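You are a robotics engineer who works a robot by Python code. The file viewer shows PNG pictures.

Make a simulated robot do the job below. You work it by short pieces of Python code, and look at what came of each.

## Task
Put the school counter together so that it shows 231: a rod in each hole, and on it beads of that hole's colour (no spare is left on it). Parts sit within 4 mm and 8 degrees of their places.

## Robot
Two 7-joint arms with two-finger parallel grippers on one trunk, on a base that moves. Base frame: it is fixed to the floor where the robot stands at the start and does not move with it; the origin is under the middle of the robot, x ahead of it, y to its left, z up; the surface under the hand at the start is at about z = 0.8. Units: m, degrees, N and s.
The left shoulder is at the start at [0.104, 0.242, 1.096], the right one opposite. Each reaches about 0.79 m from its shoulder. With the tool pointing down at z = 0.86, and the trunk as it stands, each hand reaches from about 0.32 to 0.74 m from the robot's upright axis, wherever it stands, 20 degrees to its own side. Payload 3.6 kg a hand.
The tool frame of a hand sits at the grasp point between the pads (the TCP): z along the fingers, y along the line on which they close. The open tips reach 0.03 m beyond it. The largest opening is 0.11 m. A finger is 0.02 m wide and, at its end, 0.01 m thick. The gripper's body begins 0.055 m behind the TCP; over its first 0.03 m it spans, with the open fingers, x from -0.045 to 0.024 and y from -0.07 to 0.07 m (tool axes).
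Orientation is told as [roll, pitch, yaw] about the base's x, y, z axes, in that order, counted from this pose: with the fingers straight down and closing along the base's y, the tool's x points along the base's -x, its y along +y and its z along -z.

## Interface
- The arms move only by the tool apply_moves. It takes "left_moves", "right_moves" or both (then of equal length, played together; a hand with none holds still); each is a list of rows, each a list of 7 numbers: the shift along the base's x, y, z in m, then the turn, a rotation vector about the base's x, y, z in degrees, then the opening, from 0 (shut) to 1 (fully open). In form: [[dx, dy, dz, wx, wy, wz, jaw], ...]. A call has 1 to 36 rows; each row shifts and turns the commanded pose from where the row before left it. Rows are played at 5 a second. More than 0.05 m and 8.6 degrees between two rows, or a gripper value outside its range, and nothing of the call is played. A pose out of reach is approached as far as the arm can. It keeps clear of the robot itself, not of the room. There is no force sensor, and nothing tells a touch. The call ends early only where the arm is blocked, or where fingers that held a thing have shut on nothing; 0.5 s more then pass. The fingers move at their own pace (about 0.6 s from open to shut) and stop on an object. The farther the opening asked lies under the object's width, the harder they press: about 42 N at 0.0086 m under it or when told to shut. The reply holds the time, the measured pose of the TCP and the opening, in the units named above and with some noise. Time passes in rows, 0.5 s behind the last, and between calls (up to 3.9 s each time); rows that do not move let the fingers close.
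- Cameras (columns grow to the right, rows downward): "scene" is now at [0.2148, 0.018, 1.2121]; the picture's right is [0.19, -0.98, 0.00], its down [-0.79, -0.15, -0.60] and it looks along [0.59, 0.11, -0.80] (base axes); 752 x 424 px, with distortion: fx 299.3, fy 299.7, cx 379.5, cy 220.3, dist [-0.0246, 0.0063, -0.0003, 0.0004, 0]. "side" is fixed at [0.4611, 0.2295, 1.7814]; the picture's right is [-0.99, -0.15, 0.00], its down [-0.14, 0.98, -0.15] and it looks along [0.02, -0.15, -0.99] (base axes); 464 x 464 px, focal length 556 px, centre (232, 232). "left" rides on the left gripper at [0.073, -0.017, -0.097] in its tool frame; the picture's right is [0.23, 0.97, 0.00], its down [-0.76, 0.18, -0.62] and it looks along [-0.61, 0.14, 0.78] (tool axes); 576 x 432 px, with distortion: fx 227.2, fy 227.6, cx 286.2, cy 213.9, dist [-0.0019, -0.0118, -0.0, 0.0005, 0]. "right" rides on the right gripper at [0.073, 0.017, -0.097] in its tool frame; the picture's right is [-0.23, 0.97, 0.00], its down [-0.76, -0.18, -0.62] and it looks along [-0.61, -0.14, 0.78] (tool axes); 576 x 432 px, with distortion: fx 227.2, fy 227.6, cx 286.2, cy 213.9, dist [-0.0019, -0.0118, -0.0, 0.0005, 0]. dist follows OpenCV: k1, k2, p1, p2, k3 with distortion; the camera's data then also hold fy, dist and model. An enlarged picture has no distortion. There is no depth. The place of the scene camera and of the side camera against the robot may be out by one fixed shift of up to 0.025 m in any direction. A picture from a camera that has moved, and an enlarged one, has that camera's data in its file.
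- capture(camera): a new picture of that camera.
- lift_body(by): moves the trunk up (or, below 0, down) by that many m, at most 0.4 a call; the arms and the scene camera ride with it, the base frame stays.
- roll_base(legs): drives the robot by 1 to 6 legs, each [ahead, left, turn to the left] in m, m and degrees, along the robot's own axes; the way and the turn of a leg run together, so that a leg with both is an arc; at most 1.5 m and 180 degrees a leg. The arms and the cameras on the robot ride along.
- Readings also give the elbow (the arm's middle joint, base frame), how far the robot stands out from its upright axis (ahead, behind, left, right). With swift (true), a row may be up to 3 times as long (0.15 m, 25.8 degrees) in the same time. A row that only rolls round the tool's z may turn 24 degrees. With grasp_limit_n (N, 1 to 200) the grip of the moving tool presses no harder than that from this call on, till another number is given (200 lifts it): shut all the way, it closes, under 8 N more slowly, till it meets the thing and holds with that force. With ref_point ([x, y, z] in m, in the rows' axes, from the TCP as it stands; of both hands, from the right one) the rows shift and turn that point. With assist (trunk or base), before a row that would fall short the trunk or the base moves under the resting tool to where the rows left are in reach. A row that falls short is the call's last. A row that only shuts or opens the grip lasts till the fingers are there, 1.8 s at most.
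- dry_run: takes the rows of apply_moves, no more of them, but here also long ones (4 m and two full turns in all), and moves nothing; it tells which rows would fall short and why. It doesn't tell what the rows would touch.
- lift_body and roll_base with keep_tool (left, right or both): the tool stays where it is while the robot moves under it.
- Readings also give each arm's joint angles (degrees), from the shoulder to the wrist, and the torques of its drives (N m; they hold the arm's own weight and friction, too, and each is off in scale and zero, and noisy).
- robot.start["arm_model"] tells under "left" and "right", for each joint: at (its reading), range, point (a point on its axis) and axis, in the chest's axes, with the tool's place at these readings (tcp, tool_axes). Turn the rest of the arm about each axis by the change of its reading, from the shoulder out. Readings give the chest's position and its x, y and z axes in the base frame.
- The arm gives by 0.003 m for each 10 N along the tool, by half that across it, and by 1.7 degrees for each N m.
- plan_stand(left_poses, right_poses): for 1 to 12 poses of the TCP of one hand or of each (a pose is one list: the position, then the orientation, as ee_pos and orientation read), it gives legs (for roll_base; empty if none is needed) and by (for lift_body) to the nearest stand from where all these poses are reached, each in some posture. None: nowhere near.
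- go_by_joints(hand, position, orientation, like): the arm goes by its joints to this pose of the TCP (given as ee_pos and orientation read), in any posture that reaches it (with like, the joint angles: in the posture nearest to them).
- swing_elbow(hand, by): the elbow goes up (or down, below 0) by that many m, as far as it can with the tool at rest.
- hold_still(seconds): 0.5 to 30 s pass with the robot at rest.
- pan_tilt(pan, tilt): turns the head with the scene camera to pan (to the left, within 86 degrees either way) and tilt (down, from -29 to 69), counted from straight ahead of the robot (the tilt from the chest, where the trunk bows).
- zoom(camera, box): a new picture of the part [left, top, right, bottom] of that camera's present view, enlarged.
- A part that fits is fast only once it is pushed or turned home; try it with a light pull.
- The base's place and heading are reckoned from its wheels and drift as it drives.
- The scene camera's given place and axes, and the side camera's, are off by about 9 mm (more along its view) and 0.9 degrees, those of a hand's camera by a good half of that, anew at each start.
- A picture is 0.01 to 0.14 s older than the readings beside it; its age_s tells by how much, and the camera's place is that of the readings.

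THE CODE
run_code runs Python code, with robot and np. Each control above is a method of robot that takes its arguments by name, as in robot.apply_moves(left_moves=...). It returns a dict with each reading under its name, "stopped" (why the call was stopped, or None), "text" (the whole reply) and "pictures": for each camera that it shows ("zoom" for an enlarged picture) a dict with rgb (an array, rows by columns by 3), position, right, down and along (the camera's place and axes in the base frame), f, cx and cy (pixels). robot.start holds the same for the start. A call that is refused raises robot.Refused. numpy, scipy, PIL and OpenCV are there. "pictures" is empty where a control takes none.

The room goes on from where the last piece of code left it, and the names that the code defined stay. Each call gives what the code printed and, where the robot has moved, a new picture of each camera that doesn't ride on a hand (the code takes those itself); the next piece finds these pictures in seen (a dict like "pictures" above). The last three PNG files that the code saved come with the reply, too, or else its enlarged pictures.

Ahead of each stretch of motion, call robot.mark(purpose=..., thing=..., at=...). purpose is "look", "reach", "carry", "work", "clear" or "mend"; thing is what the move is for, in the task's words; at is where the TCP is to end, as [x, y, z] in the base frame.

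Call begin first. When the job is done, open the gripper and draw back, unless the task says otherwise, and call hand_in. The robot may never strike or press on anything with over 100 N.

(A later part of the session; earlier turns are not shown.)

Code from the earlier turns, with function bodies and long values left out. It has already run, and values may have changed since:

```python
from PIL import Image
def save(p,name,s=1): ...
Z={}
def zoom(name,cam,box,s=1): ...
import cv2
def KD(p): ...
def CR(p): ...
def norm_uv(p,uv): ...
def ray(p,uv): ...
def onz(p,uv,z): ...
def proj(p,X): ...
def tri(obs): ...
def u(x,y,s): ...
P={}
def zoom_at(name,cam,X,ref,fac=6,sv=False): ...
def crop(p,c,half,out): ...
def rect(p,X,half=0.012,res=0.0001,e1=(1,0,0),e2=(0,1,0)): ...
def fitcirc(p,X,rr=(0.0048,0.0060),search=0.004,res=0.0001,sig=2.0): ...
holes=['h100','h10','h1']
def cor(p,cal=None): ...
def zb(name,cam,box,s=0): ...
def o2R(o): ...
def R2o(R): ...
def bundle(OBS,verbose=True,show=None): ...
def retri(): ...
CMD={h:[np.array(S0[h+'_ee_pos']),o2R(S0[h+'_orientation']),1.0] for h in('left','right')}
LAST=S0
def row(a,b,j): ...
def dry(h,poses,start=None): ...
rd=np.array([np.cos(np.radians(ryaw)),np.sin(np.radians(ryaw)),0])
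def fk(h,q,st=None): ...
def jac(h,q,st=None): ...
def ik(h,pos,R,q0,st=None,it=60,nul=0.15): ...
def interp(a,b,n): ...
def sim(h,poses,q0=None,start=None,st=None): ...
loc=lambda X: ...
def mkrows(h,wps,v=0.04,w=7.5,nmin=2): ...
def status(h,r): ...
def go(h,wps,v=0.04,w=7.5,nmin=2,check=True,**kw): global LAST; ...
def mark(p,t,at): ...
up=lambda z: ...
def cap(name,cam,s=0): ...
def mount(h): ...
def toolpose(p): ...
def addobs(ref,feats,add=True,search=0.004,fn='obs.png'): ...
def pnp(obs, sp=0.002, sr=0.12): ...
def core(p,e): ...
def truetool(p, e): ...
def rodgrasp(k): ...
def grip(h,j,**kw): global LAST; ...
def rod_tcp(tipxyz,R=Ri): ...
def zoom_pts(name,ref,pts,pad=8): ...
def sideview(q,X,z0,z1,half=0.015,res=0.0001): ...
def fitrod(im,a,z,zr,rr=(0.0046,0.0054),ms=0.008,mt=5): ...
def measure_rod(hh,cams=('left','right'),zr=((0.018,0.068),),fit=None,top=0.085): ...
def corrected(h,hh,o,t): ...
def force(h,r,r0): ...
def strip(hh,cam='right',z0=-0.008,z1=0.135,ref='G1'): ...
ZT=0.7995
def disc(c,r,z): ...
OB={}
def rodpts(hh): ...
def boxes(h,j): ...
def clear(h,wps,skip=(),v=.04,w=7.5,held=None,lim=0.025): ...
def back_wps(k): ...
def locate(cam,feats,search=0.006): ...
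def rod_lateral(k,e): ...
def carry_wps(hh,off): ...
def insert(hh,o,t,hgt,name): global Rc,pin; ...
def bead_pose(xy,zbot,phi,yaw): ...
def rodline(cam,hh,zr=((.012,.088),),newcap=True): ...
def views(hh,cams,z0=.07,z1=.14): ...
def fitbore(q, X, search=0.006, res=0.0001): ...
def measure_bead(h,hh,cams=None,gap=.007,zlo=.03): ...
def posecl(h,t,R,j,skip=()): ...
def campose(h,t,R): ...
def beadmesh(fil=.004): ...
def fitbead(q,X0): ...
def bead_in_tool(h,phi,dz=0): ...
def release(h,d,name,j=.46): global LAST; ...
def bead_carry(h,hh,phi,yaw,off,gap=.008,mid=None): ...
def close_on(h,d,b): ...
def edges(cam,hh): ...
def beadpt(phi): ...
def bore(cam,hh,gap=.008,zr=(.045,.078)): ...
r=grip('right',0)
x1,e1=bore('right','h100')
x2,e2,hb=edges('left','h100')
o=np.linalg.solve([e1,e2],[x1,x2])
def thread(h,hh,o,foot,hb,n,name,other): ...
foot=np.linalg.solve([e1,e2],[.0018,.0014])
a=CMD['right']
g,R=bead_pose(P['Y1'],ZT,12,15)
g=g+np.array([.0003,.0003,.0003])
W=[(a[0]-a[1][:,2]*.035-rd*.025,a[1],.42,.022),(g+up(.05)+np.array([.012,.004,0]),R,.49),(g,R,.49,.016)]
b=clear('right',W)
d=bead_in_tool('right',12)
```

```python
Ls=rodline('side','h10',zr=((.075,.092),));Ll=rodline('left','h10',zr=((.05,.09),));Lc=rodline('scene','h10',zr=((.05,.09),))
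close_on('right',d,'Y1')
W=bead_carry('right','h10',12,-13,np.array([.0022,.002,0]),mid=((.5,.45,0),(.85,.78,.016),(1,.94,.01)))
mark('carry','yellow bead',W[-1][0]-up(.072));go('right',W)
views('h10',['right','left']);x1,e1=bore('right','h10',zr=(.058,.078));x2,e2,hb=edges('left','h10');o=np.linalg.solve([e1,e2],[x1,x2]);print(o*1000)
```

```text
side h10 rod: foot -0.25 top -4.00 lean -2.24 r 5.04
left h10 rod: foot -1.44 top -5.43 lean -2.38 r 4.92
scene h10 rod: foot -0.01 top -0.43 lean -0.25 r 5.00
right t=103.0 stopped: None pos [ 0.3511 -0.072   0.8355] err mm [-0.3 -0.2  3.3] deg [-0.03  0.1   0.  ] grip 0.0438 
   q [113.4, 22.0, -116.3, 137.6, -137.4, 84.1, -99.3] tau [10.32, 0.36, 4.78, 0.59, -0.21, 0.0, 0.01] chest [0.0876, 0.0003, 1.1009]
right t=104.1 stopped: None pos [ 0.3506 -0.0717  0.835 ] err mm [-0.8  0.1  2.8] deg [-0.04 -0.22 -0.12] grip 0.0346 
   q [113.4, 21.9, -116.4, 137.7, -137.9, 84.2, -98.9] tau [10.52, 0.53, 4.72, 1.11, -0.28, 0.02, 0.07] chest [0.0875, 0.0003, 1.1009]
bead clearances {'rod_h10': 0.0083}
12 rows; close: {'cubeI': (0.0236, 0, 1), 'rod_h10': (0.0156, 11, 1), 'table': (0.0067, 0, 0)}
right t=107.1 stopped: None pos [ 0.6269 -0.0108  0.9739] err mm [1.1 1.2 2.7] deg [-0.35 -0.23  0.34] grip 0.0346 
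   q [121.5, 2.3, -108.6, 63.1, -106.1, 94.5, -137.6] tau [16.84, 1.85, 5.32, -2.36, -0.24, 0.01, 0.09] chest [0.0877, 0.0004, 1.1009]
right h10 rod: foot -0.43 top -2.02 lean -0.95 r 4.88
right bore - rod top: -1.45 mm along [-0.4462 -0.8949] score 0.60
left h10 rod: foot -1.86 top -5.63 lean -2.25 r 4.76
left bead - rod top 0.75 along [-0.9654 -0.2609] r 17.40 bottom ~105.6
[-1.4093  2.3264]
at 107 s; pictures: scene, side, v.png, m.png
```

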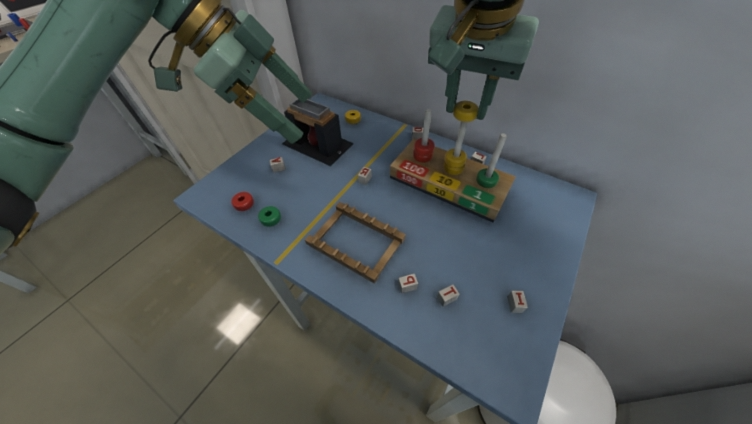

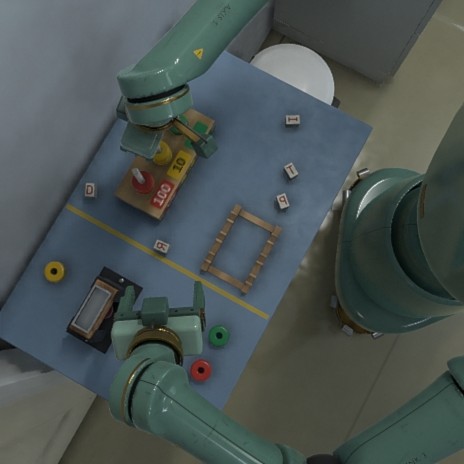

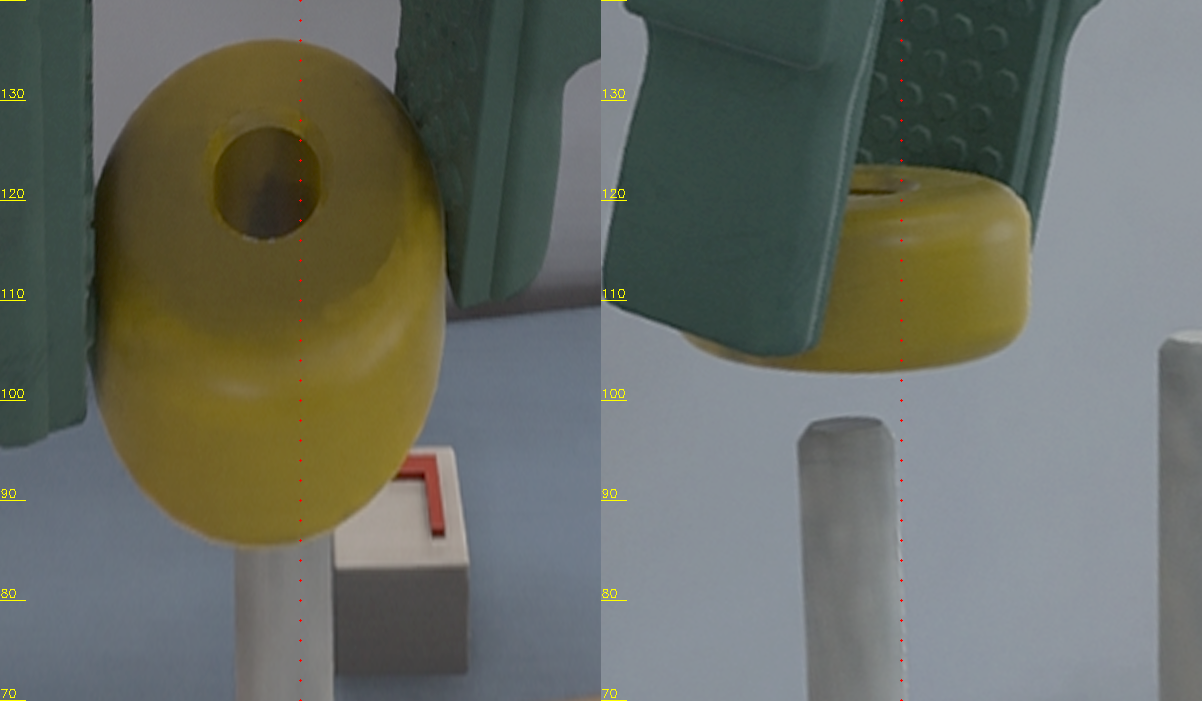

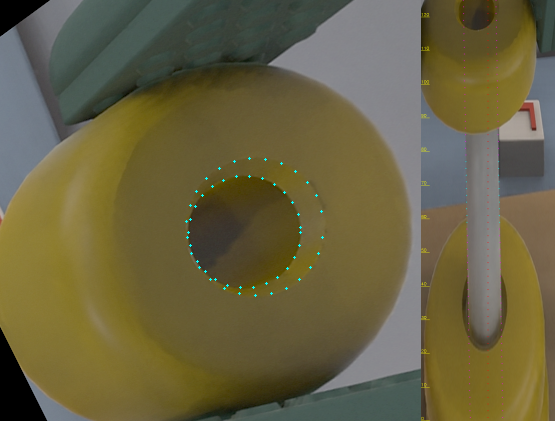

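```python
o=np.linalg.solve([e1,e2],[-.00135,.0007]);foot=np.linalg.solve([e1,e2],[.0030,.0037]);print(o,foot)
a=CMD['right'];hb=.1046
r=go('right',[(a[0]-np.r_[o*.85,.005],a[1],0)],nmin=2)
views('h10',['right','left']);x1,e1=bore('right','h10',gap=.003,zr=(.058,.074));x2,e2,hb2=edges('left','h10');print(np.linalg.solve([e1,e2],[x1,x2])*1000)
```

```text
[-0.0013  0.0022] [-0.0034 -0.0017]
right t=107.8 stopped: None pos [ 0.6266 -0.0142  0.9689] err mm [-0.3 -0.4  2.7] deg [-0.35 -0.23  0.24] grip 0.0346 
   q [121.1, 2.7, -108.8, 63.6, -106.3, 93.9, -137.1] tau [16.06, 0.72, 4.98, -2.78, -0.21, -0.1, 0.0] chest [0.0876, 0.0003, 1.1009]
right h10 rod: foot -0.23 top -1.81 lean -0.94 r 4.92
right bore - rod top: 0.86 mm along [-0.421  -0.9071] score 0.59
left h10 rod: foot -1.82 top -5.59 lean -2.25 r 4.76
left bead - rod top 0.51 along [-0.9653 -0.2611] r 18.16 bottom ~100.7
[-0.3139 -0.8064]
at 108 s; pictures: scene, side, v.png, m.png
```

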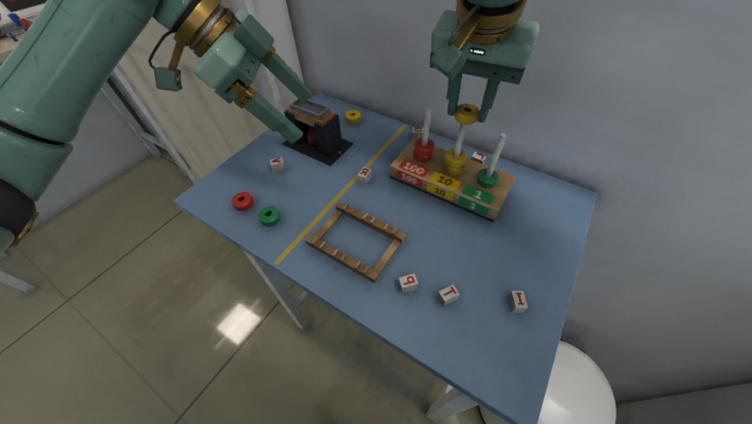

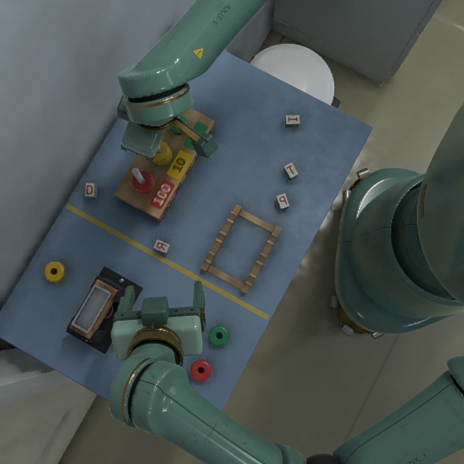

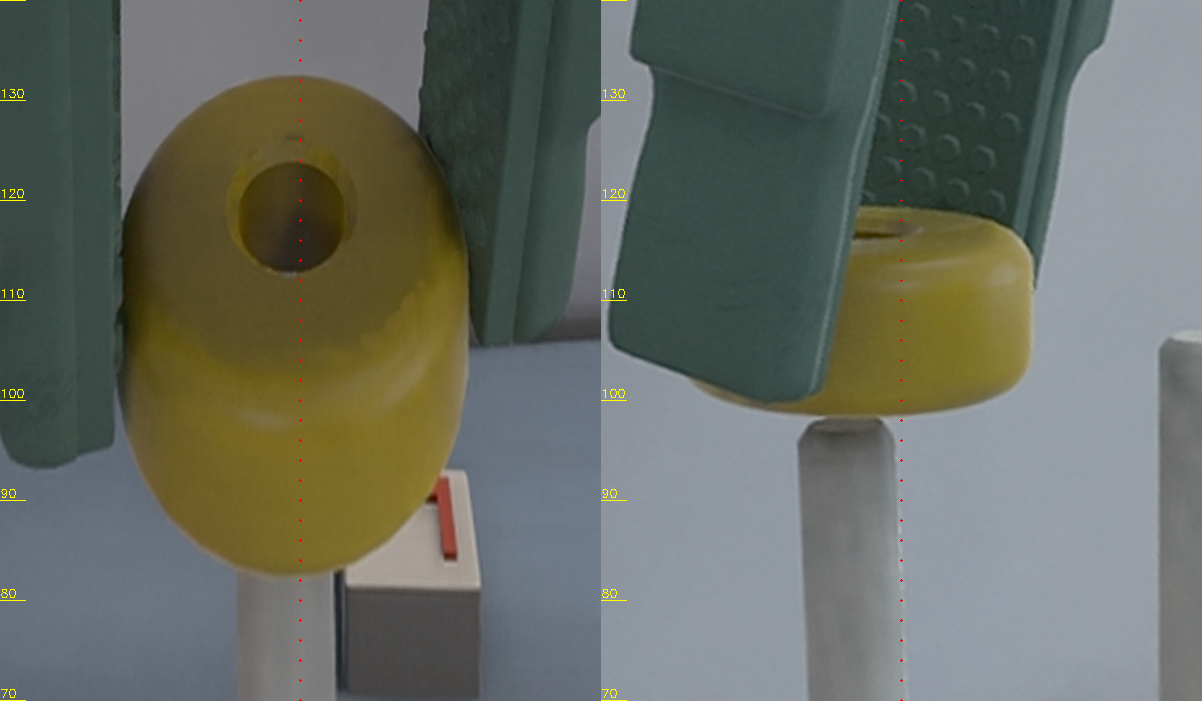

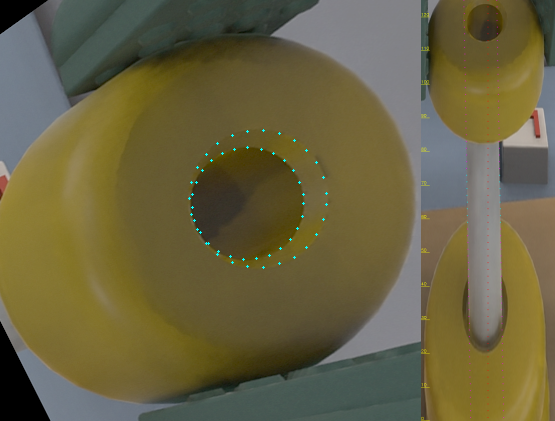

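```python
foot=np.linalg.solve([e1,e2],[.0008,.0032]);print(foot)
r0=LAST;a=CMD['right'];hb=.1000;pt=a[0]-up(hb);pf=pt+np.r_[foot,0];Rb=a[1]
W=[(pt+up(.093),Rb,0,.004),(pt+up(.080),Rb,0,.010),(pf+up(.044),Rb,0,.016),(pf+up(.032),Rb,0,.007)]
b=clear('right',W,held=.31);assert min(v[0] for k,v in b.items() if k not in('base','bead_h10'))>.003
r=go('right',W);print(force('right',r,r0));views('h10',['right','left'],.005,.08)
```

```text
[-0.0035  0.0008]
8 rows; close: {'rod_h1': (0.0206, 7, 3), 'rod_h10': (0.0114, 4, 1), 'rod_h100': (0.0188, 5, 2), 'bead_h1': (0.0235, 7, 1), 'bead_h100': (0.0138, 7, 0), 'bead_h10': (0.0021, 7, 1)}
right t=109.6 stopped: None pos [ 0.6237 -0.0138  0.9006] err mm [ 0.3 -0.7  2.4] deg [-0.35 -0.23  0.24] grip 0.0346 
   q [114.4, 3.0, -110.5, 65.9, -109.4, 87.3, -130.9] tau [14.71, 0.05, 4.78, -1.77, -0.1, -0.12, 0.06] chest [0.0873, 0.0002, 1.101]
[ 0.4 -1.3  2.6]
at 110 s; pictures: scene, side, v.png
```

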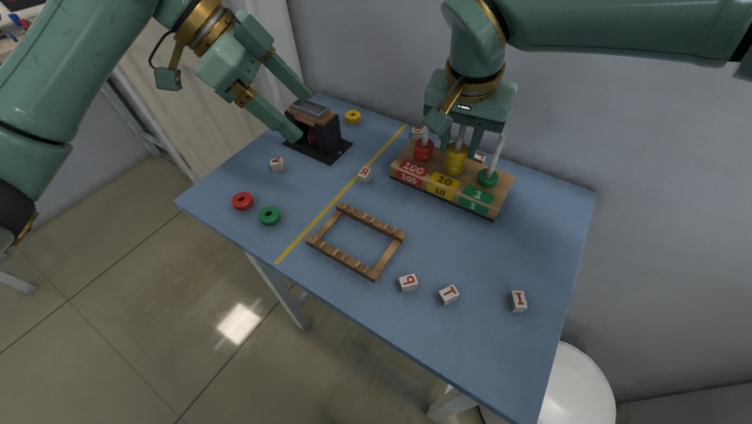

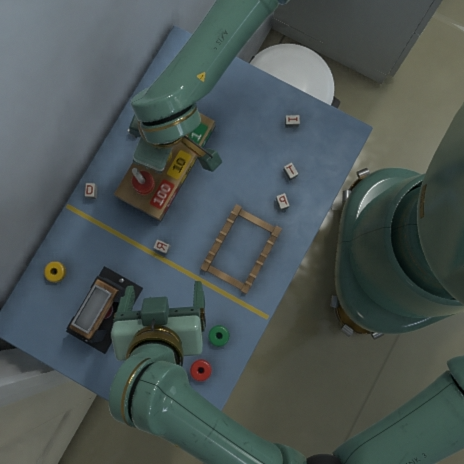

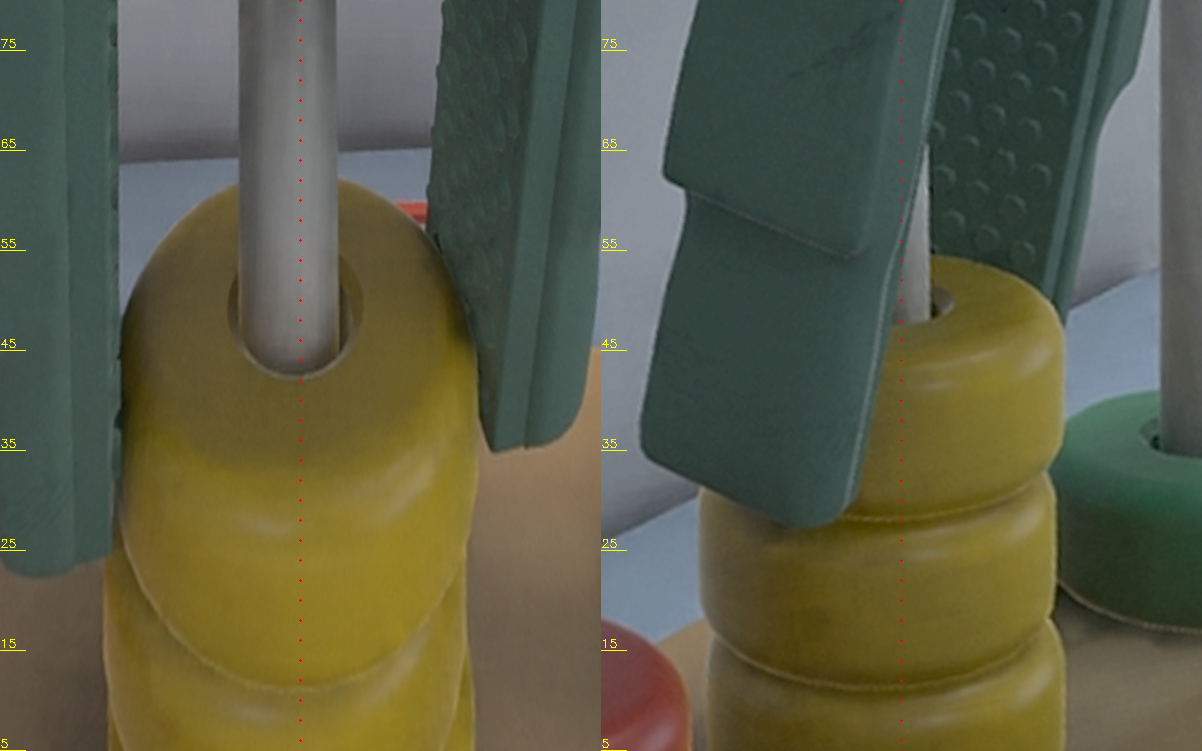

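```python
release('right',np.zeros(3),'yellow bead',j=.43)
OB['bead_h10']=np.vstack([disc(P['h10'],.018,P['h10'][2]+z) for z in(.016,.032,.04,.048)])
a=CMD['right'];pk=np.array([.50,-.10,1.0]);Rk=o2R([0,-22,15])
W=[(a[0]-a[1][:,2]*.04-rd*.02,a[1],.43,.022),(a[0]-a[1][:,2]*.075-rd*.055,a[1],.5),(pk,Rk,1.0)];b=clear('right',W);assert min(v[0] for k,v in b.items() if k not in('table','bead_h10'))>.004
mark('clear','school counter',pk);go('right',W)
cap('fin','scene');zoom_pts('fs','fin',[P['cFR']-up(.03),P['cFL']-up(.03),P['h100']+up(.1),P['h1']+up(.1),P['cBR']],pad=5);save(Z['fs'],'fs.png',1.7)
ims=[]
for hh in holes:
    Ls=[rodline(c,hh,zr=((.068 if hh=='h10' else .052,.092),)) for c in('left','right')]
    t=np.linalg.solve([L['e1'][:2] for L in Ls],[L['t'] for L in Ls]);print(hh,'lean deg',np.degrees(np.linalg.norm(t)).round(2))
    ims+=[cv2.resize(L['v'],None,fx=.65,fy=.65,interpolation=cv2.INTER_AREA) for L in Ls]
Image.fromarray(np.hstack(ims[0::2]+ims[1::2])).save('m.png')
p=cap('sf','side');Image.fromarray(np.hstack([Z['side0']['rgb'],p['rgb']]).astype(np.uint8)).resize((1624,812),Image.LANCZOS).save('cmp.png')
```

```text
right t=110.3 stopped: None pos [ 0.6234 -0.0139  0.8989] err mm [-0.  -0.8  0.7] deg [ 0.1  -0.02  0.32] grip 0.0475 
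   q [114.2, 3.3, -110.3, 66.0, -109.2, 87.0, -130.8] tau [16.67, 1.13, 5.25, -1.78, -0.23, -0.05, 0.08] chest [0.0875, 0.0004, 1.1009]
11 rows; close: {'rod_h1': (0.014, 0, 3), 'rod_h10': (0.0165, 2, 1), 'rod_h100': (0.012, 1, 2), 'bead_h1': (0.0215, 0, 1), 'bead_h100': (0.0086, 0, 0), 'bead_h10': (0.0045, 1, 1)}
right t=113.0 stopped: None pos [ 0.4989 -0.1015  1.0017] err mm [-1.1 -1.5  1.7] deg [ 0.  -0.  -0.1] grip 0.1099 
   q [131.7, 34.6, -105.5, 118.7, -114.7, 84.9, -135.3] tau [12.28, -1.27, 5.86, -2.55, -0.28, -0.07, 0.11] chest [0.0875, 0.0004, 1.1011]
left h100 rod: foot -0.76 top -0.76 lean 0.00 r 4.96
right h100 rod: foot 0.20 top 0.20 lean 0.00 r 5.00
h100 lean deg 0.0
left h10 rod: foot -1.72 top -3.39 lean -1.00 r 4.92
right h10 rod: foot 0.27 top 1.62 lean 0.81 r 4.96
h10 lean deg 1.21
left h1 rod: foot -1.44 top -1.54 lean -0.06 r 4.96
right h1 rod: foot 0.64 top 0.64 lean 0.00 r 5.04
h1 lean deg 0.06
at 113 s; pictures: scene, side, fs.png, m.png, cmp.png
```

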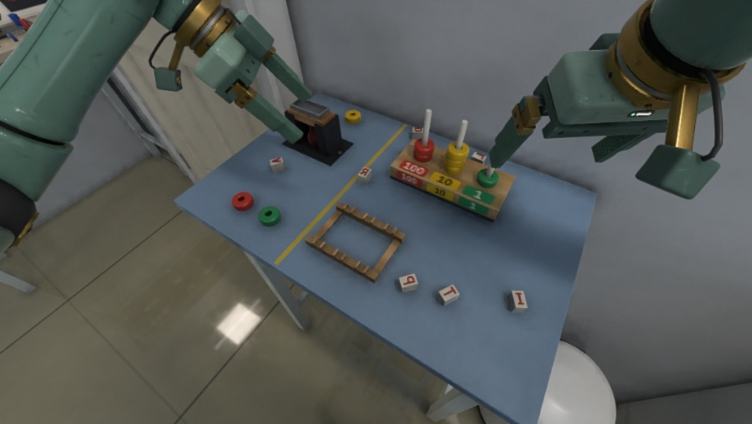

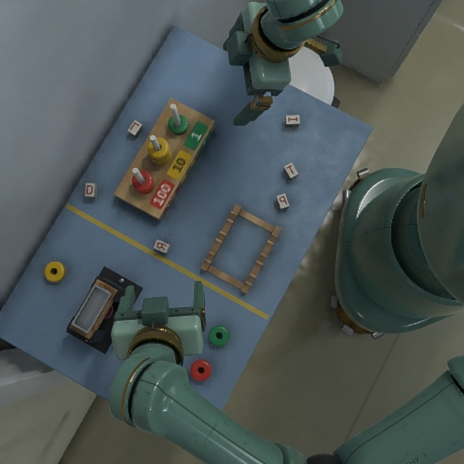

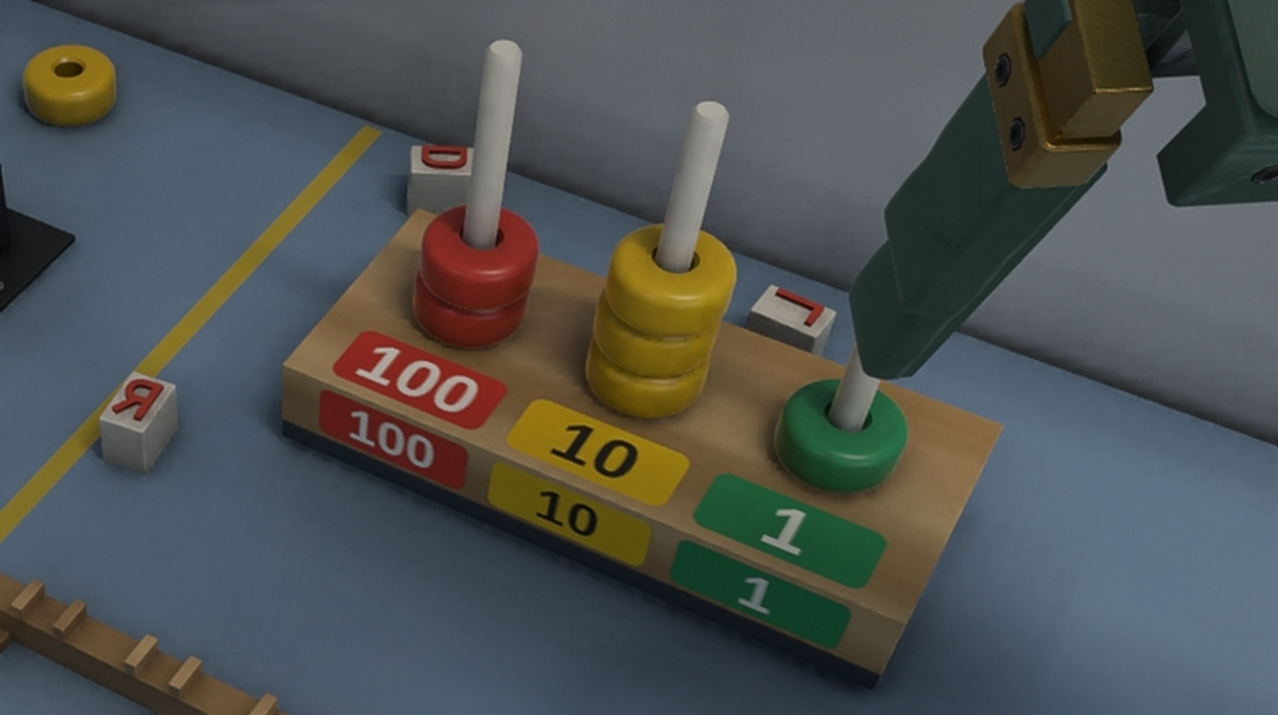

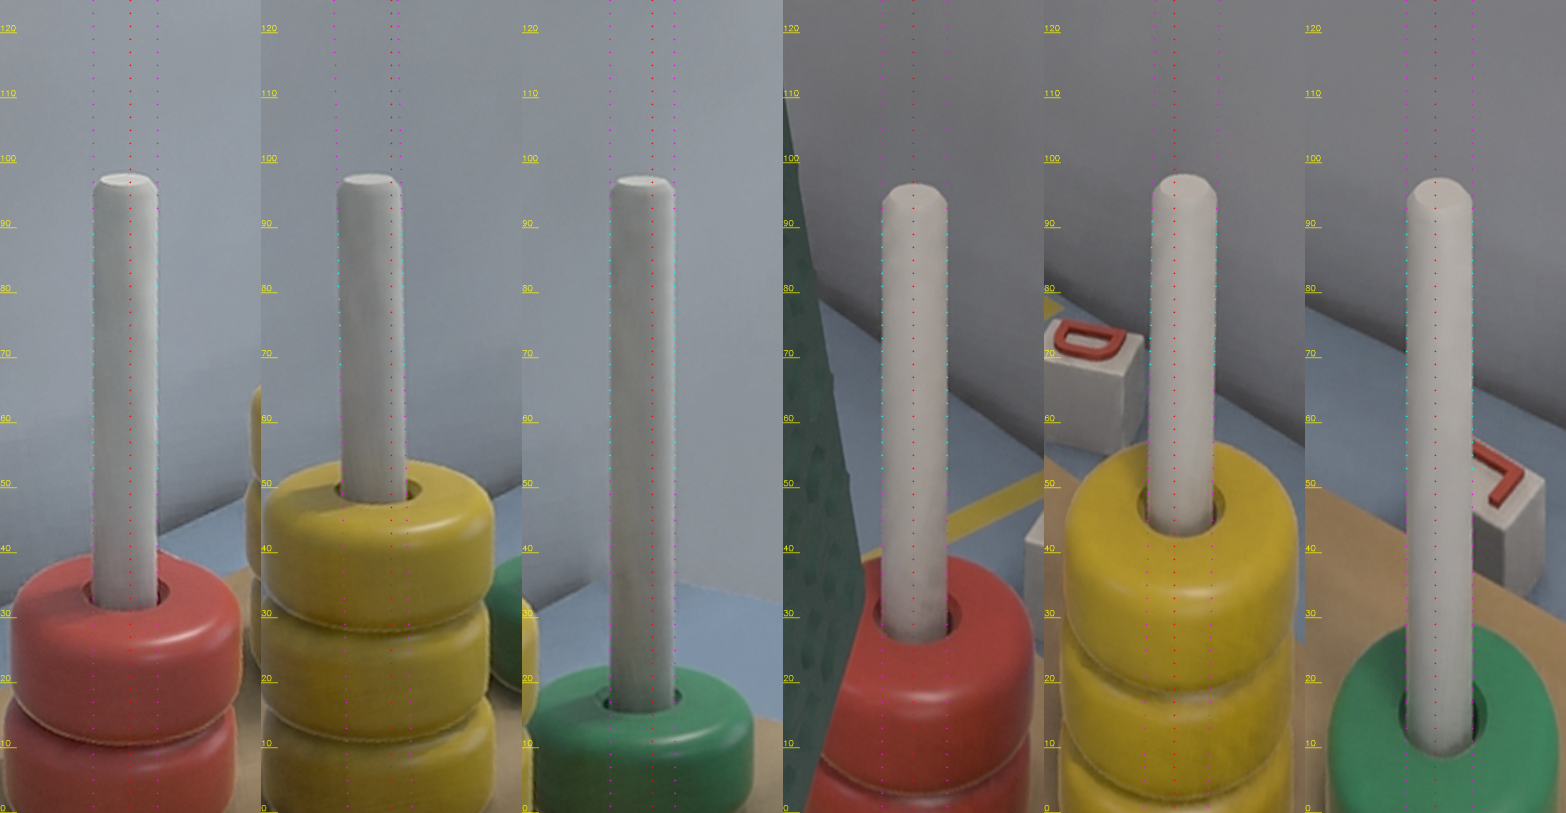

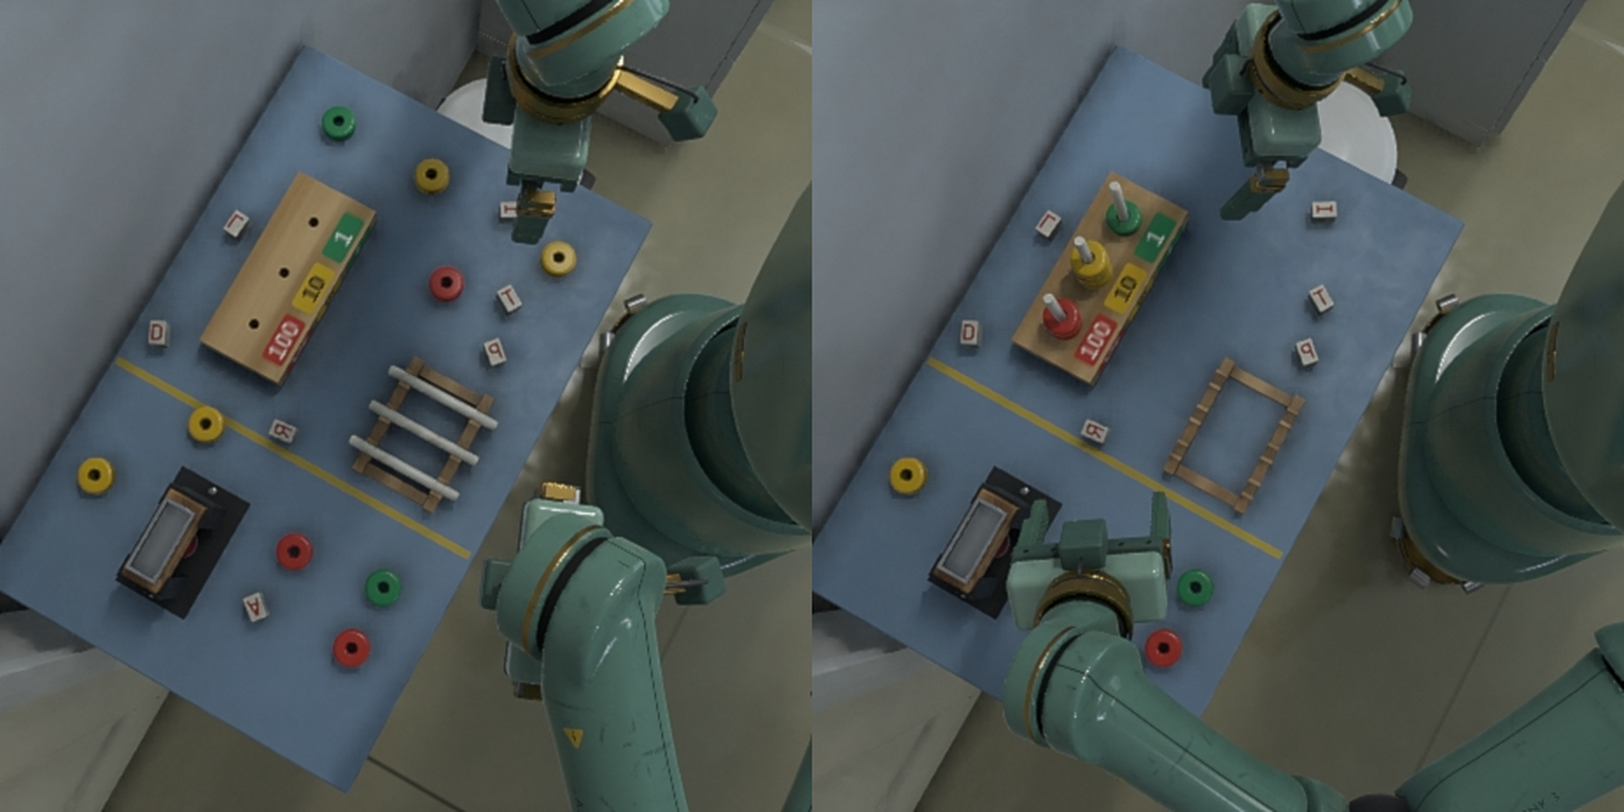

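Request:
hand_in()

```text
Handed in.
```

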